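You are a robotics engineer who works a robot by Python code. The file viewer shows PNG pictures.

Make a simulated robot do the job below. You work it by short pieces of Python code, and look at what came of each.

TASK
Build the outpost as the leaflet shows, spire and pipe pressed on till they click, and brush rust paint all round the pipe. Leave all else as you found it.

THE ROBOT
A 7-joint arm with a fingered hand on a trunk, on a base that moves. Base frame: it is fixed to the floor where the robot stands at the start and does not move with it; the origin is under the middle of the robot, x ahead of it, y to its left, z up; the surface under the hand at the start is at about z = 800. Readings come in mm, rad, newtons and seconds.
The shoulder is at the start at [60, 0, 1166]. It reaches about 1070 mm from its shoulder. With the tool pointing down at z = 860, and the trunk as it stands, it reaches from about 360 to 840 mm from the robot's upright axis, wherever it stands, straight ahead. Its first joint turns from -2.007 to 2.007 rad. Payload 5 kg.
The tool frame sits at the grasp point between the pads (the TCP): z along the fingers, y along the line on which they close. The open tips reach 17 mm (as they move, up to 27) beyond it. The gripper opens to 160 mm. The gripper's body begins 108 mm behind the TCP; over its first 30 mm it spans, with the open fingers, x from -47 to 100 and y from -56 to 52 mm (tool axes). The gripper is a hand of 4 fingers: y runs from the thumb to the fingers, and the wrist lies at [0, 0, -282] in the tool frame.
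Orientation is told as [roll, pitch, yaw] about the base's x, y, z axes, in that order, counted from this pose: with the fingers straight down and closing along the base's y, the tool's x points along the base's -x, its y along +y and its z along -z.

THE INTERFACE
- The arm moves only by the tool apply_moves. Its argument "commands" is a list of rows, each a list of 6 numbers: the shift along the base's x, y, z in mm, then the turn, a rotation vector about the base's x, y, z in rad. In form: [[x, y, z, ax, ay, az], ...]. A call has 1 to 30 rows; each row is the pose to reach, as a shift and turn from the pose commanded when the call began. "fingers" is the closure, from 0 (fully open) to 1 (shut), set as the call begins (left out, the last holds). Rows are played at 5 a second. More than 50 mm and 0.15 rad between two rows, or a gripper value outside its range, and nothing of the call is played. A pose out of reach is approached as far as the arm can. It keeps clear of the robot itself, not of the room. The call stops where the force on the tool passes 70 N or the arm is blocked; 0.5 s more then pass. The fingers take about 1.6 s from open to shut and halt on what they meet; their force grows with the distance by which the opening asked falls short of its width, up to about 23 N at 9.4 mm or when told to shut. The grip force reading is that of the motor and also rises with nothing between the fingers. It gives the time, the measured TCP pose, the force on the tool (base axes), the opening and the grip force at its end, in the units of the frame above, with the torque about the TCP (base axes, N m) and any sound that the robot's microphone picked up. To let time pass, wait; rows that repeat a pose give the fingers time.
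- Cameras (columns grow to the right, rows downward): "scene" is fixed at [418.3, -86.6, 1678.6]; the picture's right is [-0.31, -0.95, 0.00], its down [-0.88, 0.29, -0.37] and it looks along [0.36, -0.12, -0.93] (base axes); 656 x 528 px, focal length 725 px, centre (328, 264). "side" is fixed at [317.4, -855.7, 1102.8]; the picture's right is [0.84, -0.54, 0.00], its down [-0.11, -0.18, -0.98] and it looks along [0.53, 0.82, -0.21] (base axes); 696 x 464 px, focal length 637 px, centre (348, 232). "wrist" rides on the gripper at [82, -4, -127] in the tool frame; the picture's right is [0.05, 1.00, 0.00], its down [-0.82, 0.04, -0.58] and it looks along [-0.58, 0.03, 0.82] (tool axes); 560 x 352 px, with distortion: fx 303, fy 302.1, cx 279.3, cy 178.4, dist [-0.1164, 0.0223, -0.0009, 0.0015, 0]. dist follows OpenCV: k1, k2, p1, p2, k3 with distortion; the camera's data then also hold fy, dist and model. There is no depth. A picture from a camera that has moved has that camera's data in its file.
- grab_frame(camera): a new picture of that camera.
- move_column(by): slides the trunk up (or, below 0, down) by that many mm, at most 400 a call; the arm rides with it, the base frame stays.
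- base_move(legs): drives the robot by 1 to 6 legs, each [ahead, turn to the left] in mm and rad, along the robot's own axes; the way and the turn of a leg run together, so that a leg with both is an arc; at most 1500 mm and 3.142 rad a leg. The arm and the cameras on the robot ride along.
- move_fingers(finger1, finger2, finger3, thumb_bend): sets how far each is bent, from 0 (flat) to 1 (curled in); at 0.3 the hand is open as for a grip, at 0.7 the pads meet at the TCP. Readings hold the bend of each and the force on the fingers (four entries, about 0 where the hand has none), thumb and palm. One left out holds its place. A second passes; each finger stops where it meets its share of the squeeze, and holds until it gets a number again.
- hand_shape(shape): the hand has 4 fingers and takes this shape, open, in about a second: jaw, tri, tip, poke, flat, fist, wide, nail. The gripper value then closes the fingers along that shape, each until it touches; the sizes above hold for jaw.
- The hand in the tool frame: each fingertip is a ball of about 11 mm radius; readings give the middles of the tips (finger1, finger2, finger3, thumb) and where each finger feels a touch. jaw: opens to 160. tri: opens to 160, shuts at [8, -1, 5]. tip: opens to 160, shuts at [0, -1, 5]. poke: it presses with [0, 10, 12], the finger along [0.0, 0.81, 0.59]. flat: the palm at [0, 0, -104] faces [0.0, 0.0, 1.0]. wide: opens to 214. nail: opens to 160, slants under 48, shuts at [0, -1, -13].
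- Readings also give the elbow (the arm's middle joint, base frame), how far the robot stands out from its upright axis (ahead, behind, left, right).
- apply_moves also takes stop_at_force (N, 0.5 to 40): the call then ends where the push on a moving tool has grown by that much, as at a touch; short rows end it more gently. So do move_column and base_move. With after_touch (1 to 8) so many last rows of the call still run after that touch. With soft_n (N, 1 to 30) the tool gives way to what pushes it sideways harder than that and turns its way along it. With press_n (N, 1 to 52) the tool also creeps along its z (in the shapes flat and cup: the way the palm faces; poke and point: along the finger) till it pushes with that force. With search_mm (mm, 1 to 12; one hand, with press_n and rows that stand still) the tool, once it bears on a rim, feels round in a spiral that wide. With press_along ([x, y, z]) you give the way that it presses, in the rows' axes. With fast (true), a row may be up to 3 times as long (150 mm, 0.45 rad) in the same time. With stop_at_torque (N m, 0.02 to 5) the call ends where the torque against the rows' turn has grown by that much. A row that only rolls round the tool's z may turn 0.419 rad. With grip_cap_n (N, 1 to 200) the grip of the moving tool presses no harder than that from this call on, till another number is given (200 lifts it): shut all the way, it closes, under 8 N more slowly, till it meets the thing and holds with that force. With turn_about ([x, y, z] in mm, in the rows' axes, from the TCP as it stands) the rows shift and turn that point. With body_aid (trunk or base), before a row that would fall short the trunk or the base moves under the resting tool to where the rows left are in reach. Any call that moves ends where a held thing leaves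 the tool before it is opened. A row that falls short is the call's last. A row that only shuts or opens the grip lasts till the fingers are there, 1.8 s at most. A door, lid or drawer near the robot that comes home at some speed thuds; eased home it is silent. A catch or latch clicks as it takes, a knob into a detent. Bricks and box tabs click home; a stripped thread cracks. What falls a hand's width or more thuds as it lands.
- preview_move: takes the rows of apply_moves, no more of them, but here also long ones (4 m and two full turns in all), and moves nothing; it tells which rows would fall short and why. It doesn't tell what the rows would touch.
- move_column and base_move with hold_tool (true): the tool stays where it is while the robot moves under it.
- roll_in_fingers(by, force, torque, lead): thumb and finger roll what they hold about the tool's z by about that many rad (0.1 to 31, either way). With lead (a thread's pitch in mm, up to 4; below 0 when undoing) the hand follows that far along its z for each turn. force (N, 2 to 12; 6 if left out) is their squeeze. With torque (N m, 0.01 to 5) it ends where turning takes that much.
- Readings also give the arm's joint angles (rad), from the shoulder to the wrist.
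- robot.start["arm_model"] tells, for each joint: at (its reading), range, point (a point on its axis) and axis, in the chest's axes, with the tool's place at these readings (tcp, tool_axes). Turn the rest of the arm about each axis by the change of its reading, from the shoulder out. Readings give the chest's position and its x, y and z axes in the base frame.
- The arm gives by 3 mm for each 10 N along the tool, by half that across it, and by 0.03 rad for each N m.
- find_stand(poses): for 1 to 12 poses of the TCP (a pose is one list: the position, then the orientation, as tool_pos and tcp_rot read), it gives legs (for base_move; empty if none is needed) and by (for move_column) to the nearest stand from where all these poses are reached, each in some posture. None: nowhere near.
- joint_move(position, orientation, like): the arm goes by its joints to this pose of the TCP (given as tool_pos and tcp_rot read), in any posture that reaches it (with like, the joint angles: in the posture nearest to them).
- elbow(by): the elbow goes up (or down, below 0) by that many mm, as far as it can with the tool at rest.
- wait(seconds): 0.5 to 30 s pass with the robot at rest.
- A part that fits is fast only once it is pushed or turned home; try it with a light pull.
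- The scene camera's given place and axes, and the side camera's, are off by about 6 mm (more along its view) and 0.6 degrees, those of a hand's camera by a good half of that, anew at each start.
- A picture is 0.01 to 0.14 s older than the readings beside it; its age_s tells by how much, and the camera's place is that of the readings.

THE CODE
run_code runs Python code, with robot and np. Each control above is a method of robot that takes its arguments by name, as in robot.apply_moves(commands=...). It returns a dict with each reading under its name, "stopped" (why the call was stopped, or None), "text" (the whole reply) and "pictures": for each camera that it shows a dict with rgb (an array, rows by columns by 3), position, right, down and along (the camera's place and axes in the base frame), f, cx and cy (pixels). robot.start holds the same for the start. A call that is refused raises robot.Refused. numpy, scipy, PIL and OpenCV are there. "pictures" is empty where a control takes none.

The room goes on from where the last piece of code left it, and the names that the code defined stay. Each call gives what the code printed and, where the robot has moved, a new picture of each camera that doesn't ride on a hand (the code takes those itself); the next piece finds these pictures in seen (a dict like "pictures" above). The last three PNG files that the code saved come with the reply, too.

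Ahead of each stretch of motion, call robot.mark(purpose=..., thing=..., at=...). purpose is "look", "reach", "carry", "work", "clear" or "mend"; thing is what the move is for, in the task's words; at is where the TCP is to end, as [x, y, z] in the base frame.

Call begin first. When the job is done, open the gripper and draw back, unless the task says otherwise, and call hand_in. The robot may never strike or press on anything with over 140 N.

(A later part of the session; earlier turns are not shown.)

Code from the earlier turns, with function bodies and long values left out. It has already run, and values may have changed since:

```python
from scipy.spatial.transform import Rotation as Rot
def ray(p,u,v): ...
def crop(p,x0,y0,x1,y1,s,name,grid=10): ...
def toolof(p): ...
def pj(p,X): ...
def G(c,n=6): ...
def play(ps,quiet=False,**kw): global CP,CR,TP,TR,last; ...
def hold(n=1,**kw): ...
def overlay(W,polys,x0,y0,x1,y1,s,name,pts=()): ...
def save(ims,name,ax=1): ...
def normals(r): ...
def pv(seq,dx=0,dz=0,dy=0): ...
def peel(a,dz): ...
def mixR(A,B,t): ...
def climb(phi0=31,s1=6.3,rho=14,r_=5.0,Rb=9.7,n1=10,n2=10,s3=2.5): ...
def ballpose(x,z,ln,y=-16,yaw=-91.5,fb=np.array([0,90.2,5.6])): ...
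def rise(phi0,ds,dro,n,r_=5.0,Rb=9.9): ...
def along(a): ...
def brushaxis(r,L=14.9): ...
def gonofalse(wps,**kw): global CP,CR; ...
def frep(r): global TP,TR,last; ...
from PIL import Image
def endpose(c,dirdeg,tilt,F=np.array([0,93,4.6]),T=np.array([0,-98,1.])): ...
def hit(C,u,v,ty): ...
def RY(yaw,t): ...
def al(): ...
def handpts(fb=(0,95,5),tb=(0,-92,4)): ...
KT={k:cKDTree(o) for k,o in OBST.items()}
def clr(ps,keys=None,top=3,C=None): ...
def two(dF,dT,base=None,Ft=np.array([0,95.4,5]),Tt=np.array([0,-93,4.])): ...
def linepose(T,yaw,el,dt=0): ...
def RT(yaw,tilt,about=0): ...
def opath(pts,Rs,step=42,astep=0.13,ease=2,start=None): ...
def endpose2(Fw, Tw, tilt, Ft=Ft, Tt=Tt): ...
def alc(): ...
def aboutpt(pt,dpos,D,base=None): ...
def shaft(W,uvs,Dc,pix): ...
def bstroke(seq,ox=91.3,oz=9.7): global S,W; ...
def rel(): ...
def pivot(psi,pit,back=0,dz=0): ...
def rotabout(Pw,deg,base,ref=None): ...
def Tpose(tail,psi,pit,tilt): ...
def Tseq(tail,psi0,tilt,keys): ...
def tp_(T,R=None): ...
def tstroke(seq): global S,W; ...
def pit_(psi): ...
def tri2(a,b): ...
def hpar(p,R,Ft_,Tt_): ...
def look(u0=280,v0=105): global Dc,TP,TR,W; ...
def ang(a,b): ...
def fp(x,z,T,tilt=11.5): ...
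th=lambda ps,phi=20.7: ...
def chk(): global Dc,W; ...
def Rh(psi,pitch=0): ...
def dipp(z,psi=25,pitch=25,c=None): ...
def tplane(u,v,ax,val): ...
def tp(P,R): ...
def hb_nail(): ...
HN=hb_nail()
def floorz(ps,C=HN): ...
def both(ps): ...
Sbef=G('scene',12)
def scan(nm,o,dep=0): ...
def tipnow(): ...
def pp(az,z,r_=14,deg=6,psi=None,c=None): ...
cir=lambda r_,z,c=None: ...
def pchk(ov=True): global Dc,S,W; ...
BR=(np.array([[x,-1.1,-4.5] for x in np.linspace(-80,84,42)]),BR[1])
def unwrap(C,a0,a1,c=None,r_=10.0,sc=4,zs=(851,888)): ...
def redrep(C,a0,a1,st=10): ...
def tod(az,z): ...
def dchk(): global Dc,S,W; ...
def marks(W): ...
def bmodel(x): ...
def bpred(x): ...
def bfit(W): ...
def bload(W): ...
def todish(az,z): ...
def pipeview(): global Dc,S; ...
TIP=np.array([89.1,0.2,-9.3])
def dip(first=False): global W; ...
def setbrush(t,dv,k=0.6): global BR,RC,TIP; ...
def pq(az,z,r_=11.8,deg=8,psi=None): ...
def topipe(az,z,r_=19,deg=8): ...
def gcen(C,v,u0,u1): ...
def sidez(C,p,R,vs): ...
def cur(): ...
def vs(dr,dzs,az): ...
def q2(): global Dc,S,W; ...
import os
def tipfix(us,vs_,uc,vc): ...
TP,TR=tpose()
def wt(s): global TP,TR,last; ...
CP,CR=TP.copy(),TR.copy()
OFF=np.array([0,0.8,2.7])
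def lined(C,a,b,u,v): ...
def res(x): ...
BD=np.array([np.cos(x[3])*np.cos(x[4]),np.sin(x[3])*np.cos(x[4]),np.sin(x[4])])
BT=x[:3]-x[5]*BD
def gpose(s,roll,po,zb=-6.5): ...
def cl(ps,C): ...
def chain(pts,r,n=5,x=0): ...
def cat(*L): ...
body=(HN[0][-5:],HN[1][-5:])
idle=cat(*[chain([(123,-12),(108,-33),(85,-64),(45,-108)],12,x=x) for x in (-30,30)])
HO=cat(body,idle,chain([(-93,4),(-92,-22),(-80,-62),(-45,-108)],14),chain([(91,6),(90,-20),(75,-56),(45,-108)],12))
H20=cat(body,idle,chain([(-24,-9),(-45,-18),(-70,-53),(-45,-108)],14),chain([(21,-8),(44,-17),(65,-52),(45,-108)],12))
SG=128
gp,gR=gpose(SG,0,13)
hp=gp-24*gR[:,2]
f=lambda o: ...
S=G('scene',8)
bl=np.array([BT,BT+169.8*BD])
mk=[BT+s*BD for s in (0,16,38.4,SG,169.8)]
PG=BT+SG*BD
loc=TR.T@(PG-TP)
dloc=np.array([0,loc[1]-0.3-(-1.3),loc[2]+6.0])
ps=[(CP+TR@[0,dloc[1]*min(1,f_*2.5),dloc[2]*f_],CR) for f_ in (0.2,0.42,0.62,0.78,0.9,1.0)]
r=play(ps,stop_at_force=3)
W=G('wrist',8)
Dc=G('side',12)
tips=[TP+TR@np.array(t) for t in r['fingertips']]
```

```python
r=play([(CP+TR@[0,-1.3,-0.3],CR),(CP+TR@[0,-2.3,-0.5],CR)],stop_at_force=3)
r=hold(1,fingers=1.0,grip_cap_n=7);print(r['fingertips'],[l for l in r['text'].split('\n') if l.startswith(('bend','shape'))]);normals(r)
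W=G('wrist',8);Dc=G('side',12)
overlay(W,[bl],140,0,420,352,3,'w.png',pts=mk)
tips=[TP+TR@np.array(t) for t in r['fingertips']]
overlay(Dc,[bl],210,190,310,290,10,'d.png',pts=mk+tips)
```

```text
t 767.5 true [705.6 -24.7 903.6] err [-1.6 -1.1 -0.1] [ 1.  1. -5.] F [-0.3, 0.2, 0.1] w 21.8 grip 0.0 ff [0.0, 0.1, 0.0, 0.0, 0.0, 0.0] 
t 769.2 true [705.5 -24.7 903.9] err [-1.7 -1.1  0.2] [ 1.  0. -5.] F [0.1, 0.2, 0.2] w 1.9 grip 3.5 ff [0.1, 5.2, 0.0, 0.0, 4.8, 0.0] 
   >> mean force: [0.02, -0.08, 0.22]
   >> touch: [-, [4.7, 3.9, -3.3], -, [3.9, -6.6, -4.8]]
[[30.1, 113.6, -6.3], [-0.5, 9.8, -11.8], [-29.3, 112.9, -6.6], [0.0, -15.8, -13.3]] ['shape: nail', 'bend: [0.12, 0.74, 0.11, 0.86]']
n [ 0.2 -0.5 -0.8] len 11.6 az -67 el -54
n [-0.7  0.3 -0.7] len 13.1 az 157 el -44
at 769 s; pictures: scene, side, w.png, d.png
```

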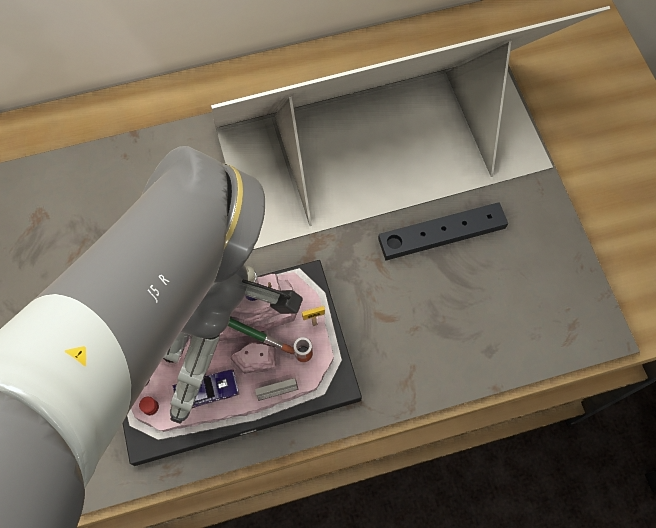

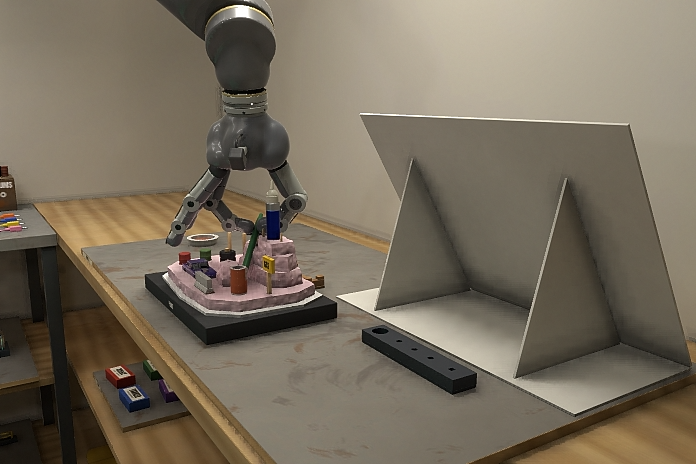

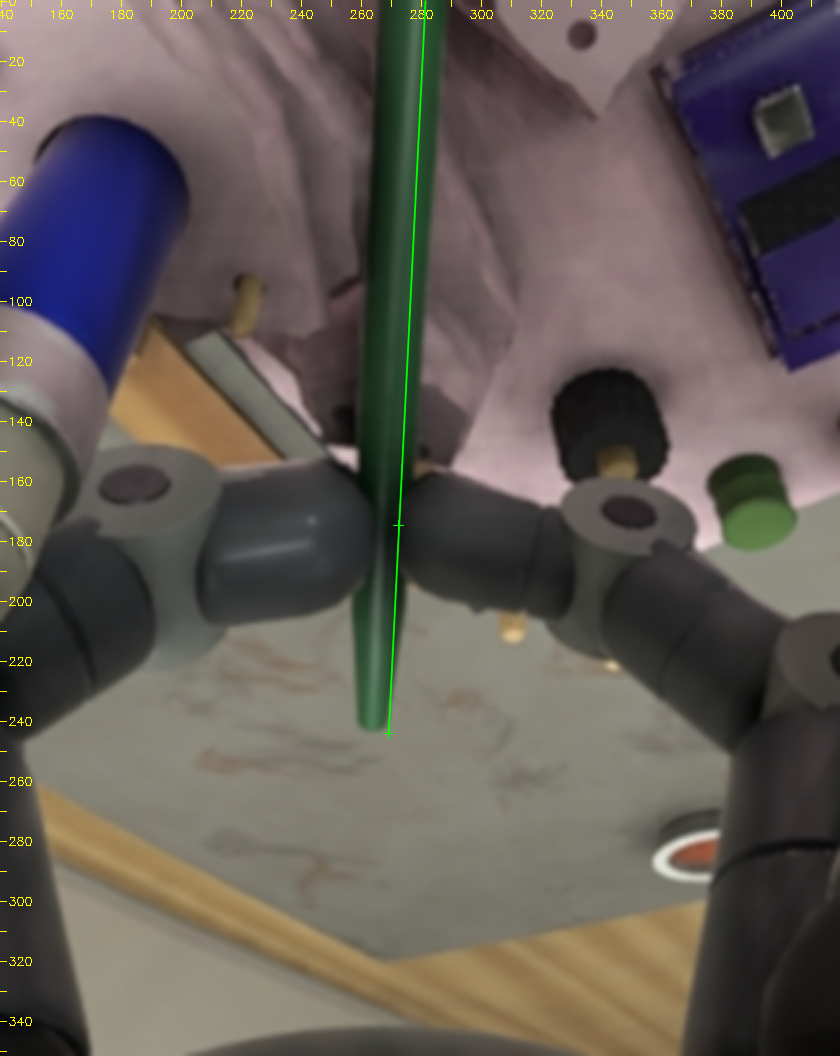

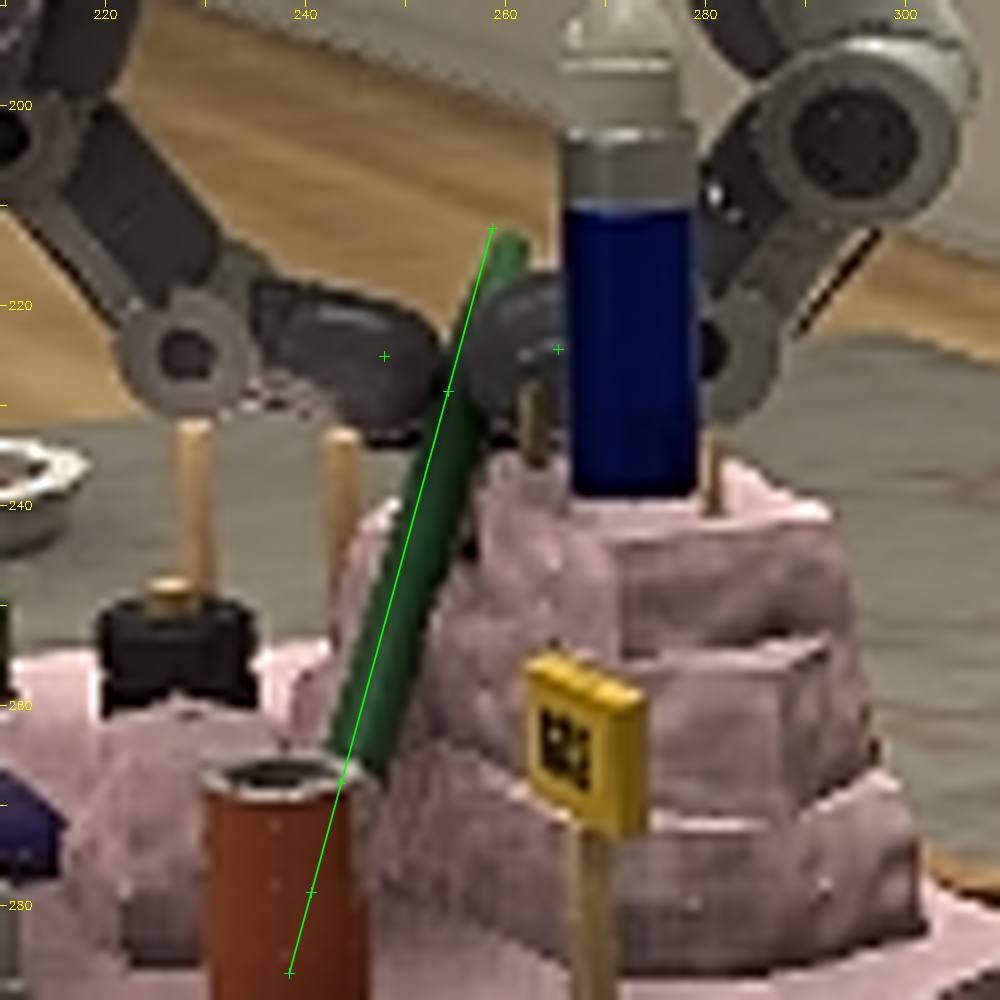

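```python
KT.pop('brush')
robot.mark(purpose='mend',thing='brush',at=[float(x) for x in CP+[-3,7,38]])
p0=CP.copy();r=play([(p0+np.array(d),CR) for d in ([0,1,2.5],[-0.5,2.5,7],[-1.5,4,14],[-2.3,5.5,23],[-2.8,6.5,32],[-3,7,38],[-3,7,38])]);print(r['fingertips']);normals(r)
W=G('wrist',8);Dc=G('side',14);S=G('scene',14)
crop(W,140,0,420,352,3,'w.png');crop(Dc,200,170,310,300,8,'d.png');crop(S,215,280,335,380,9,'s.png')
```

```text
t 771.0 true [703.9 -17.  942.2] err [-0.3 -0.4  0.4] [ 3.  0. -7.] F [-0.5, -0.2, 1.2] w 1.9 grip 3.5 ff [0.1, 2.8, 0.0, 0.0, 2.7, 0.0] 
   >> touch: [-, [3.7, 3.6, -4.7], -, [3.9, -6.5, -5.2]]
[[29.7, 109.3, -3.2], [-0.5, 9.8, -11.8], [-29.9, 108.4, -3.1], [0.0, -15.8, -13.3]]
n [ 0.3 -0.6 -0.8] len 10.3 az -60 el -49
n [-0.7  0.3 -0.7] len 12.9 az 157 el -42
at 771 s; pictures: scene, side, w.png, d.png, s.png
```

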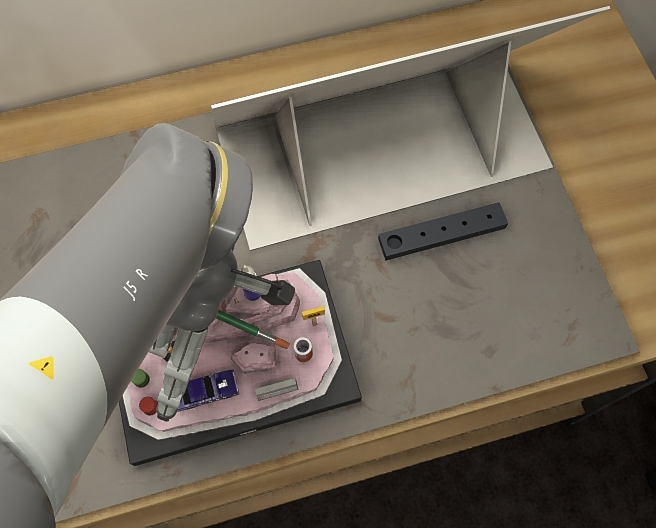

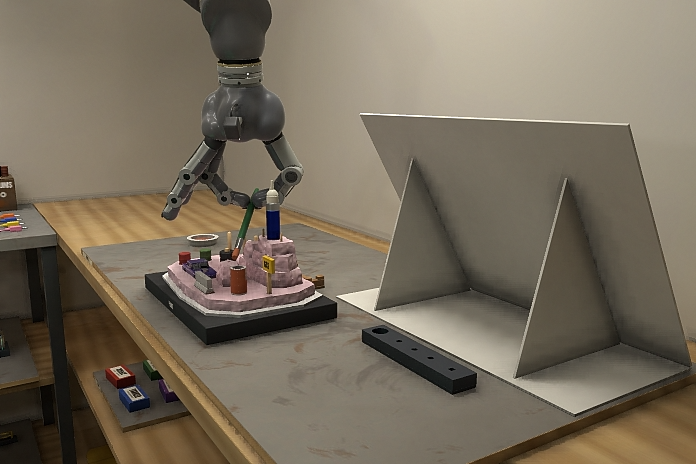

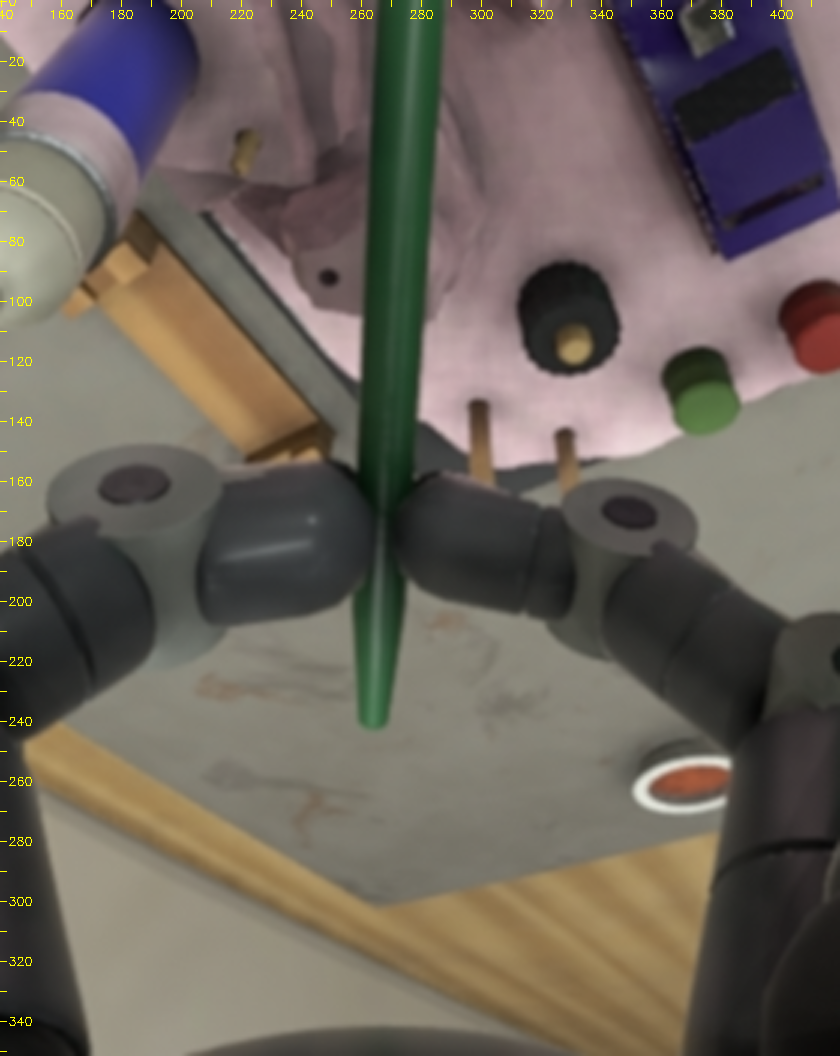

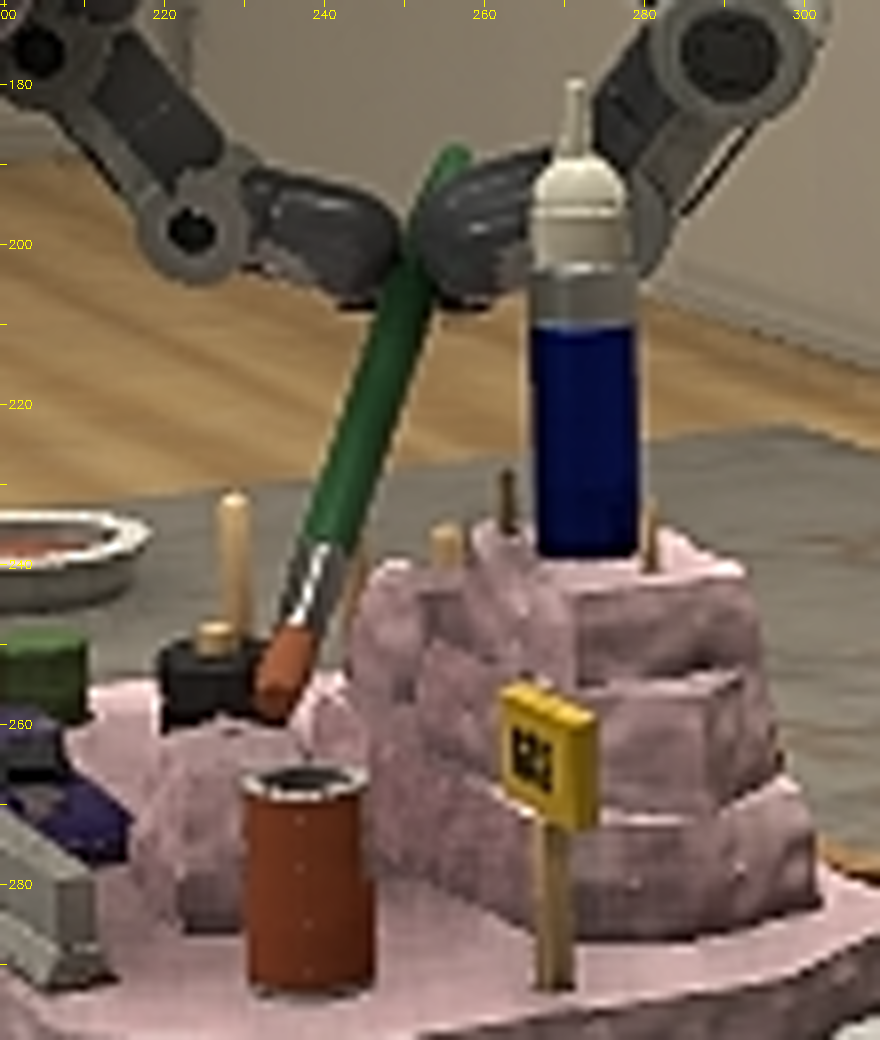

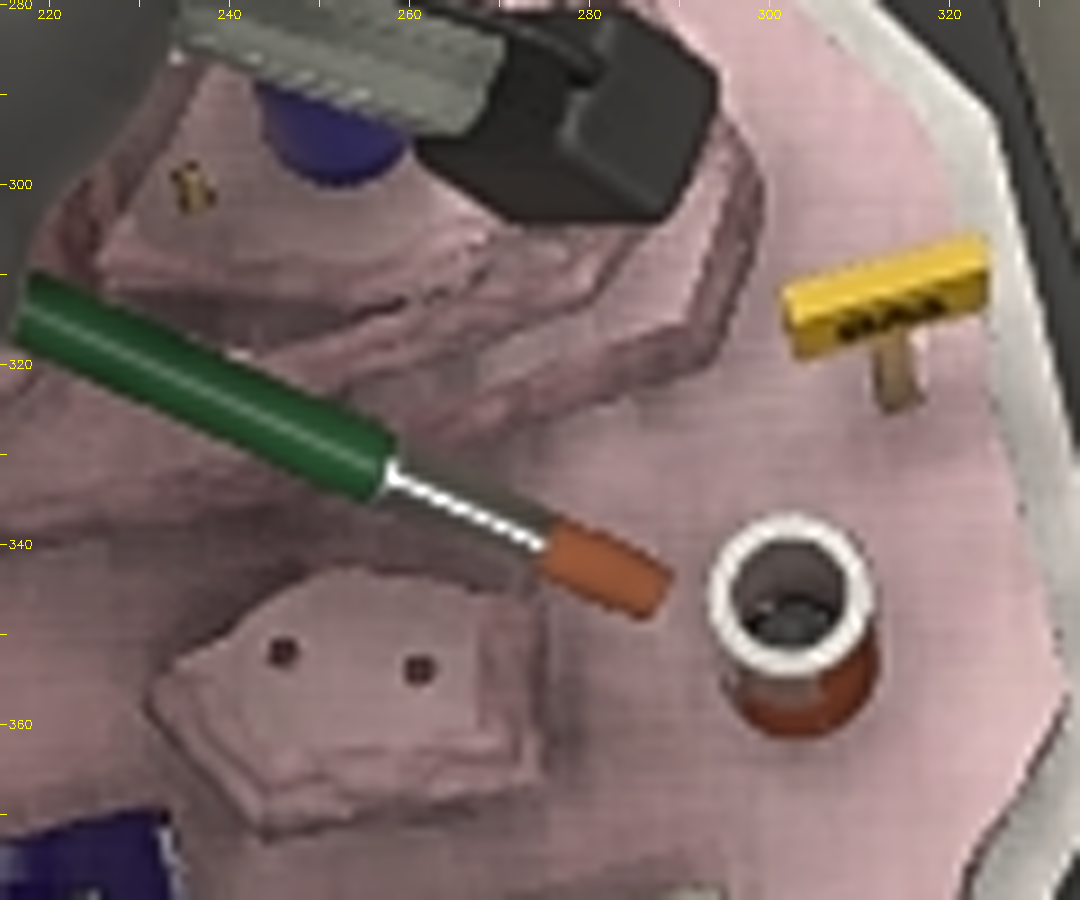

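```python
a,b=tri2(ray(Dc,234,256.3),ray(S,287.8,345.6));T0=(a+b)/2
a2,b2=tri2(ray(Dc,240.7,237),ray(S,257,332));F0=(a2+b2)/2
print(a,b,a2,b2);tl=TR.T@(T0-TP);fl=TR.T@(F0-TP);print('tip',tl,'ferr',fl)
def tplane(W,u,v,ax,val):
    p,R=toolof(W);o,dd=ray(W,u,v);o=R.T@(o-p);dd=R.T@dd;return o+dd*(val-o[ax])/dd[ax]
print('tail',tplane(W,263.8,241.5,0,-41.2),'front',tplane(W,276.5,2,2,9))
def wm(W):
    g=W['rgb'].astype('f4');gr=(g[...,1]-0.5*(g[...,0]+g[...,2]))/(g.sum(2)/3+10)
    def cen(v0,v1,lo=240,hi=310):
        a=np.clip(gr[v0:v1,lo:hi].mean(0),0,None);a=np.clip(a/np.percentile(a,85),0,1);a[a<0.25]=0;return (a*np.arange(lo,hi)).sum()/a.sum()
    u1=cen(2,12);u2=cen(212,222,245,285);j=int(round(u2-0.9));a=gr[225:260,j-1:j+2].mean(1);lv=0.5*(np.median(a[:4])+np.median(a[-4:]));k=np.nonzero(a<lv)[0][0]
    return np.array([u1,u2,225+k-1+(a[k-1]-lv)/(a[k-1]-a[k])]).round(1)
print(wm(W));wm0=wm(W)
print(S['rgb'][341:345,280:285].reshape(-1,3).mean(0),Dc['rgb'][250:254,234:237].reshape(-1,3).mean(0))
save([crop(S,275,325,325,370,14,'a.png'),crop(Sbef,275,325,325,370,14,'b.png')],'s.png');os.remove('a.png');os.remove('b.png')
```

```text
[ 634.2 -111.2  896.9] [ 634.  -111.1  896.8] [656.5 -84.1 914.6] [653.9 -83.2 913.8]
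tip [123.8  -0.4  21.3] ferr [86.4 -0.8 11.1]
tail [-41.2  -5.8 -13.4] front [72.2 -4.3  9. ]
[276.4 265.3 242.9]
[144.7  83.6  55.6] [155.2  91.6  61.4]
at 771 s; pictures: s.png
```

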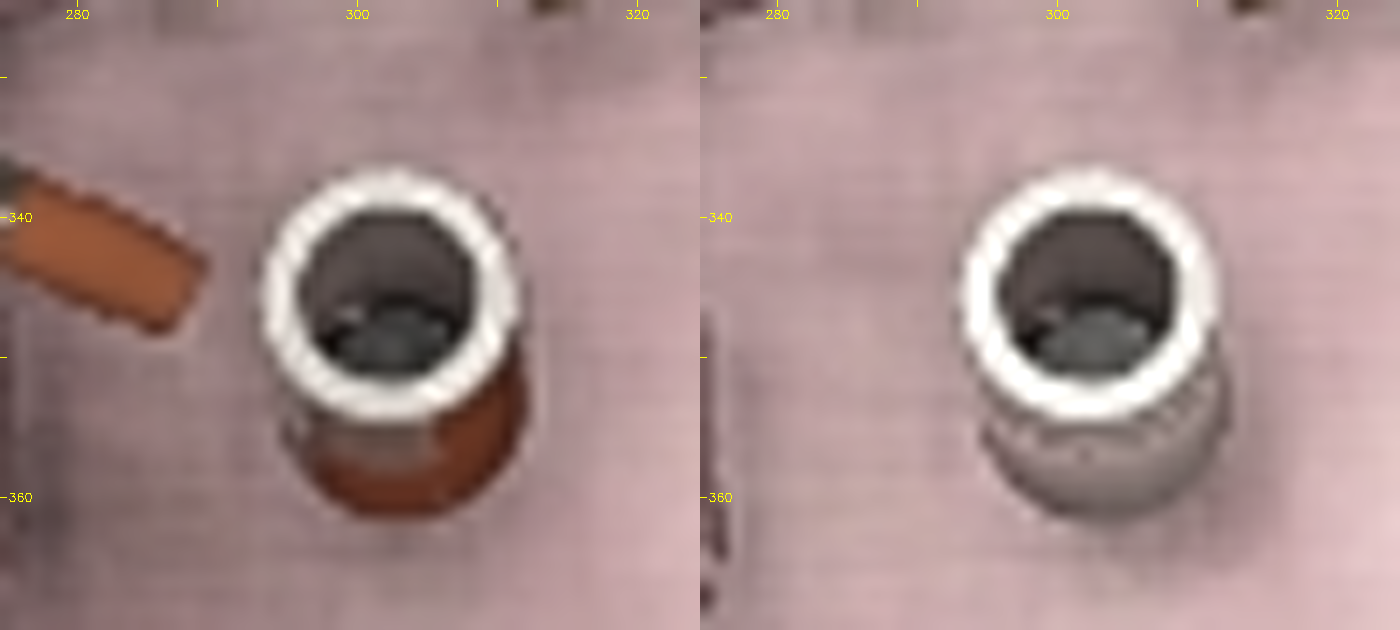

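```python
dvn=np.array([0.976,0.015,0.215]);dvn/=np.linalg.norm(dvn);setbrush([123.5,-2.6,19.9],dvn,1.0)
HN2=cat((HN[0][HN[0][:,1]<=60],HN[1][HN[0][:,1]<=60]),*[chain([(109,-3),(100,-27),(81,-60),(45,-108)],12,x=x) for x in (-30,30)],*[chain([(95,4),(90,-20),(75,-56)],12,x=x) for x in (-30,30)])
HN=HN2
for az,psi in ((50,-22),(50,-30),(45,-25),(313,25),(318,30),(95,8),(130,30)):
    PSI=psi;q=[pq(az,z,r_,d) for z,r_,d in ((861,13,8),(878,13,8),(861,17,8),(880,17,6))];print(az,psi,f(cl(q,HN))[:2],f(cl(q,BR))[:3],pv(q))
PSI=-22
w=[tp([628,-106,905],Rh(52,66)),tp([630,-106,908],Rh(35,46)),tp([636,-108,908],Rh(5,28)),pq(50,903,18,3.5)]
ps=opath([a[0] for a in w],[a[1] for a in w],step=25,astep=0.095,ease=3)+[pq(50,z,r_,d) for z,r_,d in ((897,18,4.5),(889,18,6),(882,17.5,7.3),(879,17,8))]
print(len(ps),f(cl(ps,HN)),f(cl(ps,BR)),pv(ps))
for p,R in ps: print(p.round(0),(p+R@TIP).round(0))
```

```text
50 -22 [('tower', 31.1), ('rockS', 38.7)] [('pipe', 0.3), ('foam', 11.3), ('rockL', 12.9)] every row is in reach
50 -30 [('tower', 28.8), ('slab3', 35.7)] [('pipe', 0.3), ('foam', 11.3), ('rockL', 12.9)] every row is in reach
45 -25 [('tower', 28.1), ('rockS', 38.4)] [('pipe', 0.0), ('foam', 11.3), ('rockL', 13.6)] every row is in reach
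313 25 [('tower', 57.9), ('slab3', 73.2)] [('pipe', -1.1), ('sign', 9.2), ('foam', 11.2)] every row is in reach
318 30 [('tower', 56.3), ('sign', 76.7)] [('pipe', -0.8), ('sign', 8.1), ('foam', 11.3)] every row is in reach
95 8 [('tower', 60.1), ('car', 61.7)] [('pipe', 0.3), ('foam', 11.3), ('rockL', 12.2)] every row is in reach
130 30 [('tower', 73.7), ('car', 74.0)] [('pipe', 0.3), ('foam', 11.4), ('barrier', 11.5)] every row is in reach
27 [('tower', 13.7), ('slab3', 43.4), ('skL', 45.5), ('rockS', 52.9)] [('pipe', 4.0), ('slab3', 12.6), ('skL', 18.4), ('rockL', 18.7)] every row is in reach
[702. -17. 945.] [ 636. -112.  899.]
[699. -17. 952.] [ 633. -111.  900.]
[694. -19. 962.] [ 630. -108.  903.]
[690. -22. 974.] [ 628. -106.  905.]
[690. -28. 983.] [ 629. -105.  906.]
[690. -35. 991.] [ 629. -105.  907.]
[690. -44. 998.] [ 629. -106.  908.]
[ 690.  -53. 1003.] [ 629. -106.  908.]
[ 690.  -61. 1008.] [ 630. -106.  908.]
[ 689.  -69. 1012.] [ 631. -106.  908.]
[ 688.  -76. 1016.] [ 632. -107.  908.]
[ 686.  -84. 1019.] [ 632. -108.  908.]
[ 683.  -91. 1021.] [ 633. -109.  908.]
[ 681.  -97. 1024.] [ 634. -110.  908.]
[ 678. -101. 1025.] [ 635. -109.  908.]
[ 675. -102. 1027.] [ 637. -107.  908.]
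[ 672. -103. 1028.] [ 638. -106.  907.]
[ 669. -104. 1029.] [ 640. -105.  907.]
[ 665. -104. 1029.] [ 641. -106.  906.]
[ 662. -104. 1030.] [ 643. -108.  906.]
[ 659. -104. 1030.] [ 643. -110.  906.]
[ 657. -104. 1030.] [ 643. -111.  906.]
[ 656. -104. 1030.] [ 643. -112.  906.]
[ 658. -103. 1024.] [ 643. -112.  900.]
[ 660. -100. 1015.] [ 643. -112.  892.]
[ 661.  -99. 1008.] [ 643. -112.  885.]
[ 662.  -98. 1004.] [ 643. -113.  882.]
at 771 s; pictures: scene, side
```

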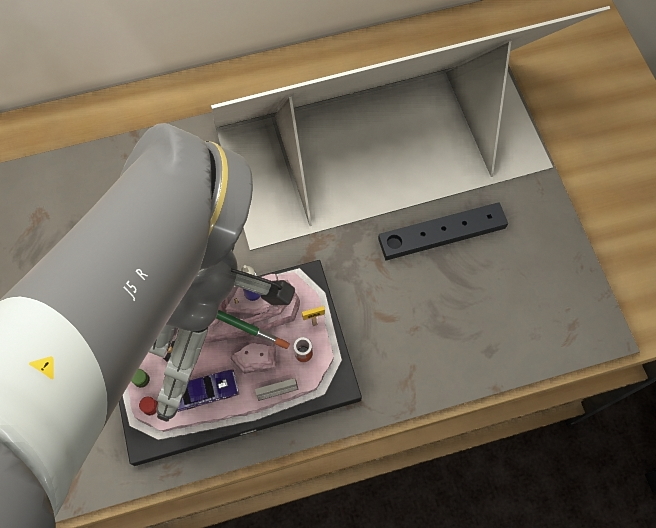

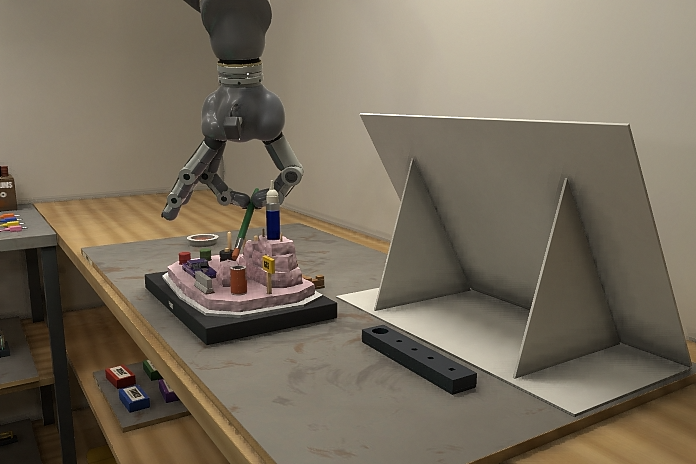

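```python
w=[tp([623,-103,906],Rh(52,66)),tp([621,-103,909],Rh(35,46)),tp([630,-107,908],Rh(5,28)),pq(50,897,18,5)]
ps=opath([a[0] for a in w],[a[1] for a in w],step=25,astep=0.1,ease=3)
print(len(ps),f(cl(ps[2:],HN)),f(cl(ps,BR)),pv(ps))
robot.mark(purpose='carry',thing='brush',at=[float(x) for x in ps[-1][0]])
r=play(ps+[ps[-1]]);print(r['fingertips'],tipnow())
def q3():
    global W,Dc,S
    W=G('wrist',6);Dc=G('side',14);S=G('scene',12);print('wm',wm(W),'was',wm0)
    T=TP+TR@TIP;pts=[T,TP+TR@(TIP-16*dvn),TP+TR@(TIP-38.4*dvn)]
    overlay(Dc,[],215,232,265,298,14,'a.png',pts=pts);overlay(S,[],275,310,325,376,14,'b.png',pts=pts)
    Image.fromarray(np.concatenate([np.array(Image.open('a.png')),np.array(Image.open('b.png'))],1)).save('d.png');os.remove('a.png');os.remove('b.png')
q3()
```

```text
22 [('tower', 16.2), ('skL', 54.7), ('slab3', 59.7), ('rockS', 70.8)] [('pipe', 12.9), ('slab3', 13.2), ('skL', 19.1), ('rockL', 24.4)] every row is in reach
t 776.1 true [ 657.7 -102.  1023.6] err [-0.8 -0.   0.1] [ 7. -3. -4.] F [0.6, 0.4, 0.4] w 1.5 grip 3.2 ff [0.0, 2.8, 0.1, 0.0, 2.7, 0.1] 
   >> touch: [-, [5.4, 2.8, -3.3], -, [4.9, -6.0, -3.3]]
[[29.8, 107.1, -0.7], [0.2, 10.3, -11.0], [-29.3, 107.2, -2.3], [0.0, -14.3, -14.1]] [ 643.  -110.9  899.7]
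wm [276.  265.5 237.1] was [276.4 265.3 242.9]
at 776 s; pictures: scene, side, d.png
```

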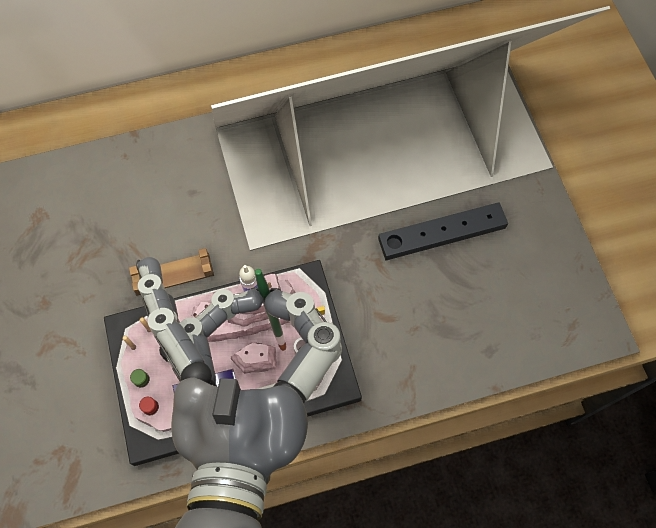

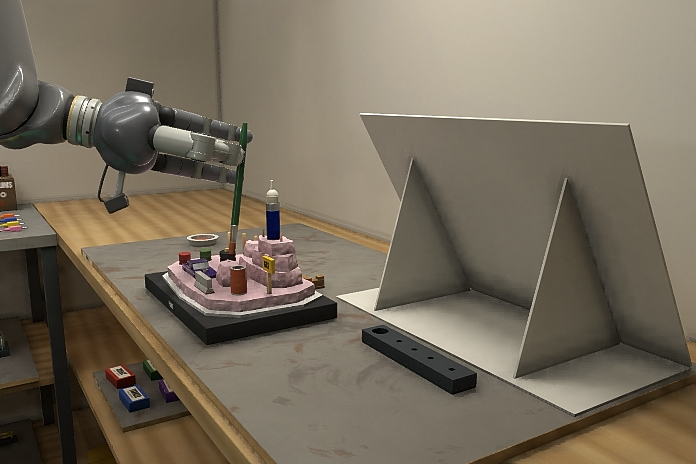

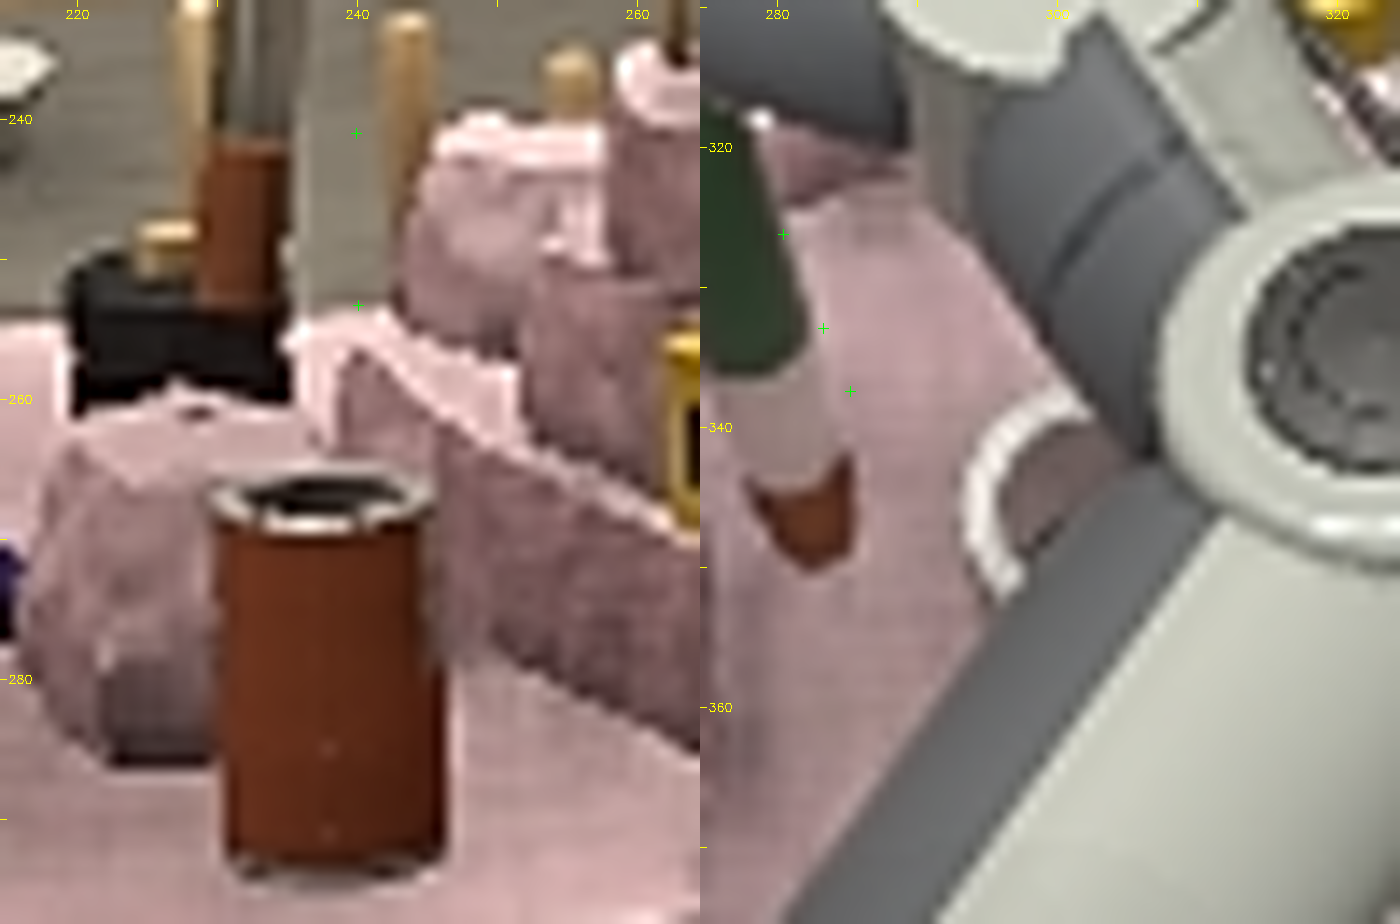

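```python
def remeasure(us,vs_,uc,vc):
    global dvn,OFF,wm0
    a,b=tri2(ray(Dc,us,vs_),ray(S,uc,vc));T=(a+b)/2;d_=T[:2]-np.array([631.95,-126.7])
    tl=TR.T@(T-(TP+[0,0,-2.0]));dvn=tl-np.array([0,-2.3,-5.]);dvn/=np.linalg.norm(dvn)
    print(a,b,'az',round(np.degrees(np.arctan2(d_[1],d_[0]))%360),'r',round(np.hypot(*d_),1),'tip in tool',tl.round(1),'tilt',np.degrees(np.arctan2(dvn[1:],dvn[0])).round(1))
    setbrush(tl,dvn,1.0);OFF=CP+CR@TIP-T;print('OFF',OFF.round(1));wm0=wm(W);return T
T=remeasure(231,253.4,282.3,347.8)
ps=[pq(47,z,r_,d) for z,r_,d in ((896,18.5,5.5),(892,18.5,6),(886,18,7),(881,17.5,7.6),(878,17,8))];ps=[(CP+(ps[0][0]-CP)*0.45,mixR(CR,ps[0][1],0.45))]+ps
print(f(cl(ps,HN)),f(cl(ps,BR)))
robot.mark(purpose='work',thing='pipe',at=[float(x) for x in ps[-1][0]])
r=play(ps+[ps[-1]]);print(r['fingertips']);q3()
```

```text
[ 633.  -104.7  899.6] [ 632.7 -104.6  899.5] az 88 r 22.1 tip in tool [124.3  -0.8   8. ] tilt [0.7 6. ]
OFF [ 0.5 -0.9  2. ]
[('tower', 35.1), ('slab3', 52.2), ('skL', 52.3), ('rockS', 54.8)] [('pipe', 3.2), ('rockL', 19.9), ('sign', 23.8), ('slab1', 26.9)]
t 777.9 true [ 660.2 -100.4 1001.8] err [-1.   1.6 -0.9] [ 1. -6. -4.] F [0.2, -0.4, 0.8] w 1.6 grip 3.6 ff [0.0, 2.8, 0.0, 0.0, 2.7, 0.0] 
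   >> touch: [-, [6.2, 2.9, -3.0], -, [4.5, -6.1, -3.1]]
[[30.0, 109.0, -3.3], [-0.2, 11.2, -12.2], [-30.0, 108.1, -2.8], [0.0, -14.3, -14.1]]
wm [275.9 265.3 236.3] was [276.  265.5 237.1]
at 778 s; pictures: scene, side, d.png
```

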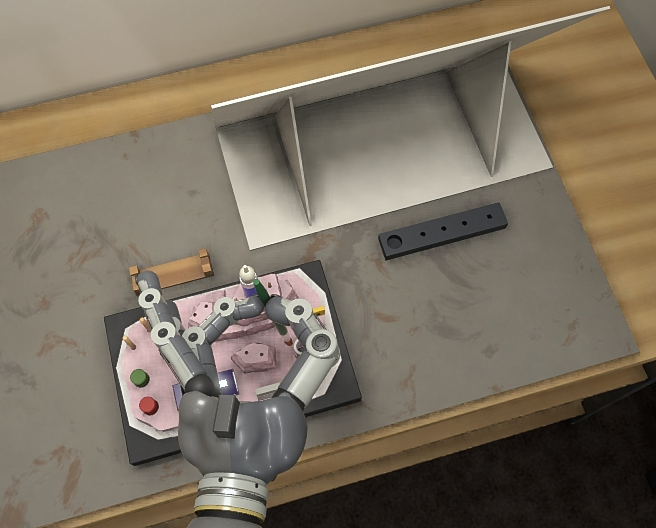

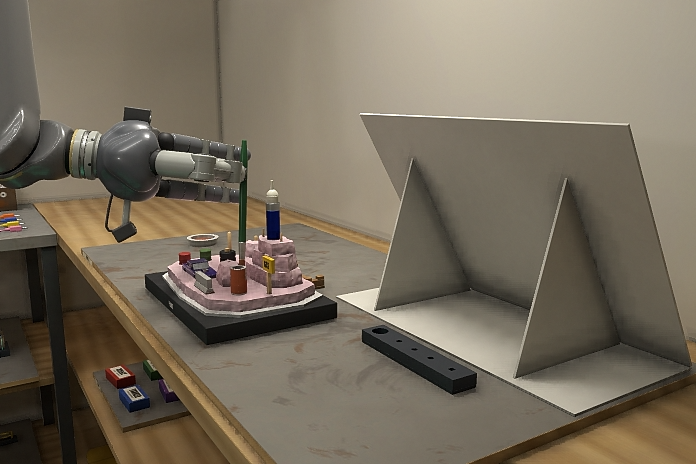

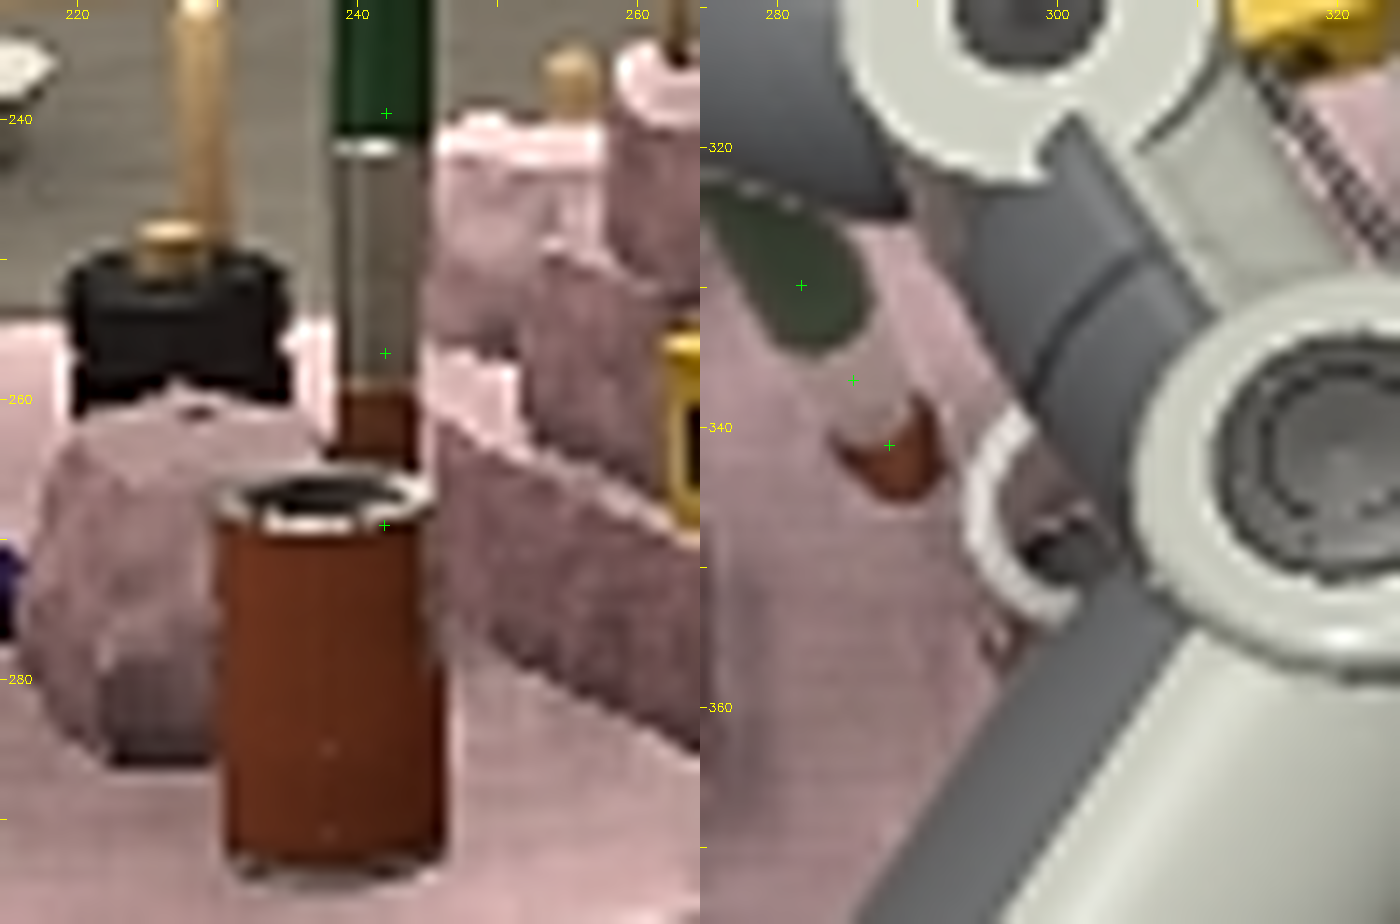

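```python
az,rr_=tipfix(241.4,271.5,288.8,342.8)
r=vs(rr_-12.3,[-3.5,-7,-10.5,-14,-17],az-4);print(r['fingertips']);q3()
def bcol(C,P,h=1):
    u,v=np.round(pj(C,P)[0]).astype(int);c=C['rgb'][v-h:v+h+1,u-h:u+h+1].reshape(-1,3).astype('f4').mean(0);return c.round(0),round(float(c[0]/c[1]),2)
print(bcol(S,TP+TR@(TIP-4*dvn)+[0,0,-2.5]))
```

```text
[ 642.6 -113.6  875.9] [ 642.7 -113.6  875.9] az 51 r 16.9 true-cmd [-1.3  1.3 -4.1] true-TP [-1.  -0.4 -3.1]
t 779.6 true [ 656.4 -105.8  986.6] err [-1.7 -0.4  0.9] [ 1. -8. -5.] F [0.4, -0.4, -0.7] w 1.6 grip 2.7 ff [0.1, 2.6, 0.0, 0.0, 2.6, 0.1] 
   >> touch: [-, [5.9, 3.0, -1.9], -, [0.5, -5.5, -4.8]]
TPtip [ 640.  -118.5  863.7] cmd [ 640.8 -118.3  863. ]
[[30.0, 109.0, -3.3], [-0.2, 11.2, -12.2], [-30.0, 108.1, -2.8], [0.0, -14.3, -14.1]]
wm [279.1 264.3 235.8] was [276.  265.5 237.1]
(array([168., 159., 154.], dtype=float32), 1.06)
at 780 s; pictures: scene, side, d.png
```

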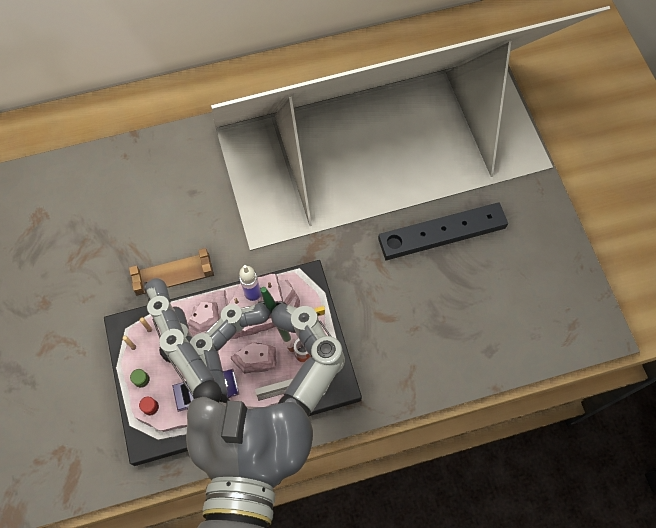

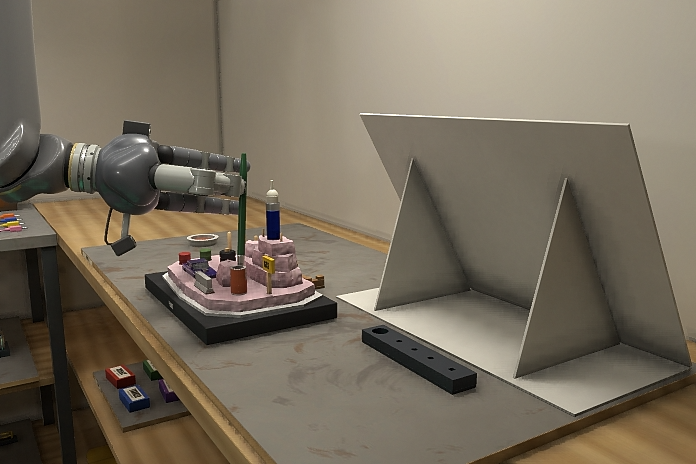

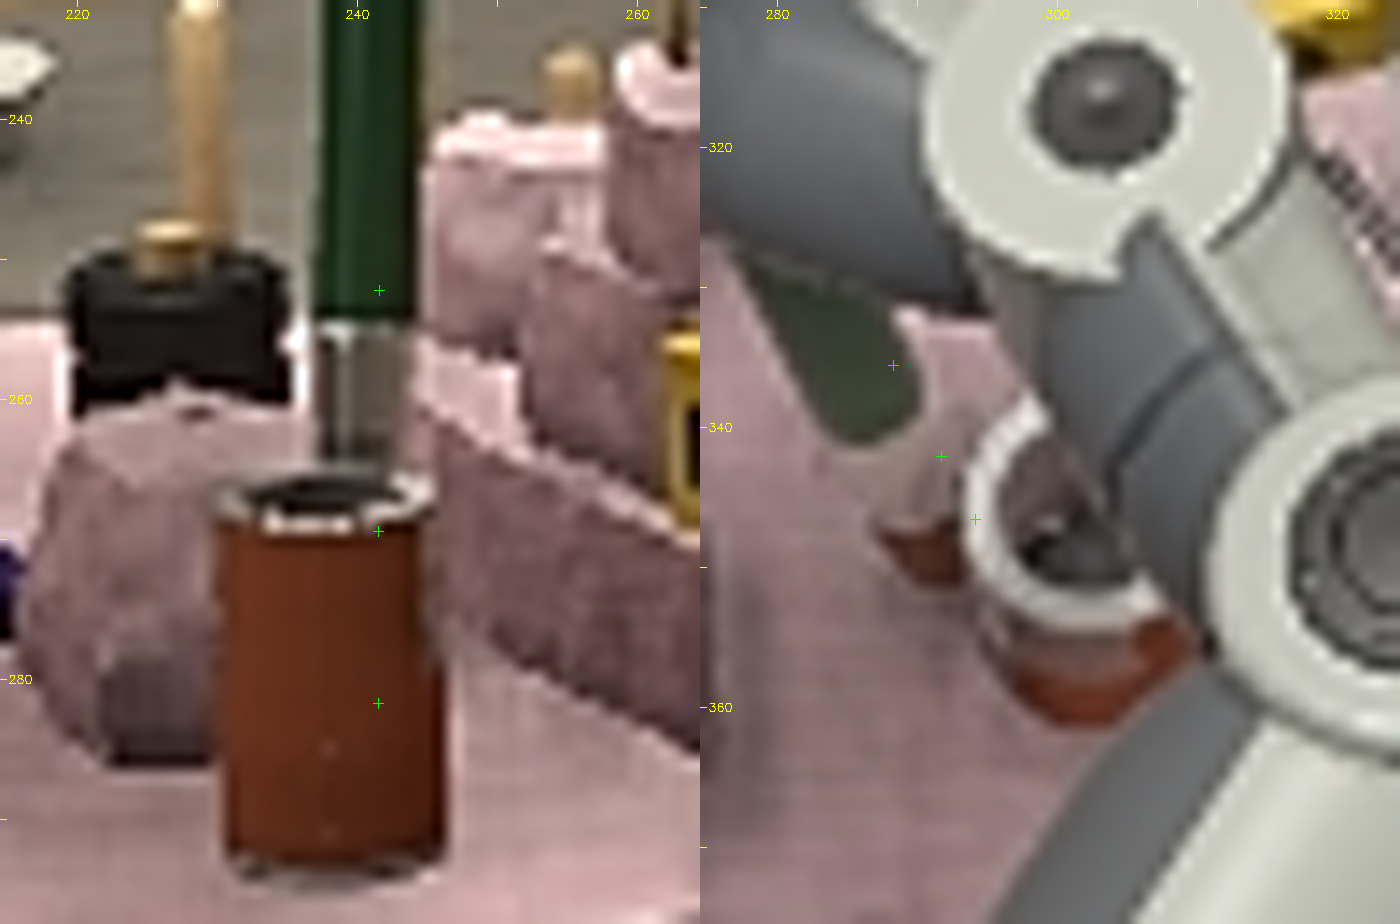

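```python
az,rr_=tipfix(240.2,284.3,291.8,349)
r=vs(-0.5,[-1,2,5.5,9,12.5,16,19.5],50);print(r['fingertips']);q3()
print(bcol(Dc,TP+TR@(TIP-12*dvn)+[-1,0,-3]))
```

```text
[ 639.5 -115.4  859.5] [ 639.2 -115.3  859.5] az 57 r 13.5 true-cmd [-1.5  2.9 -3.5] true-TP [-0.6  3.2 -4.2]
t 781.2 true [ 656.6 -104.8 1005.9] err [-1.7  0.1  0.6] [ 4. -5. -5.] F [0.2, 0.8, 0.6] w 1.6 grip 3.1 ff [0.1, 2.6, 0.0, 0.0, 2.7, 0.1] 
   >> touch: [-, [2.9, 2.8, -3.0], -, [2.5, -5.7, -3.9]]
TPtip [ 640.  -117.2  883. ] cmd [ 641.1 -117.9  882.5]
[[30.0, 109.0, -3.3], [-0.2, 11.2, -12.2], [-30.0, 108.1, -2.8], [0.0, -14.3, -14.1]]
wm [279.3 264.2 235.1] was [276.  265.5 237.1]
(array([91., 59., 45.], dtype=float32), 1.54)
at 781 s; pictures: scene, side, d.png
```

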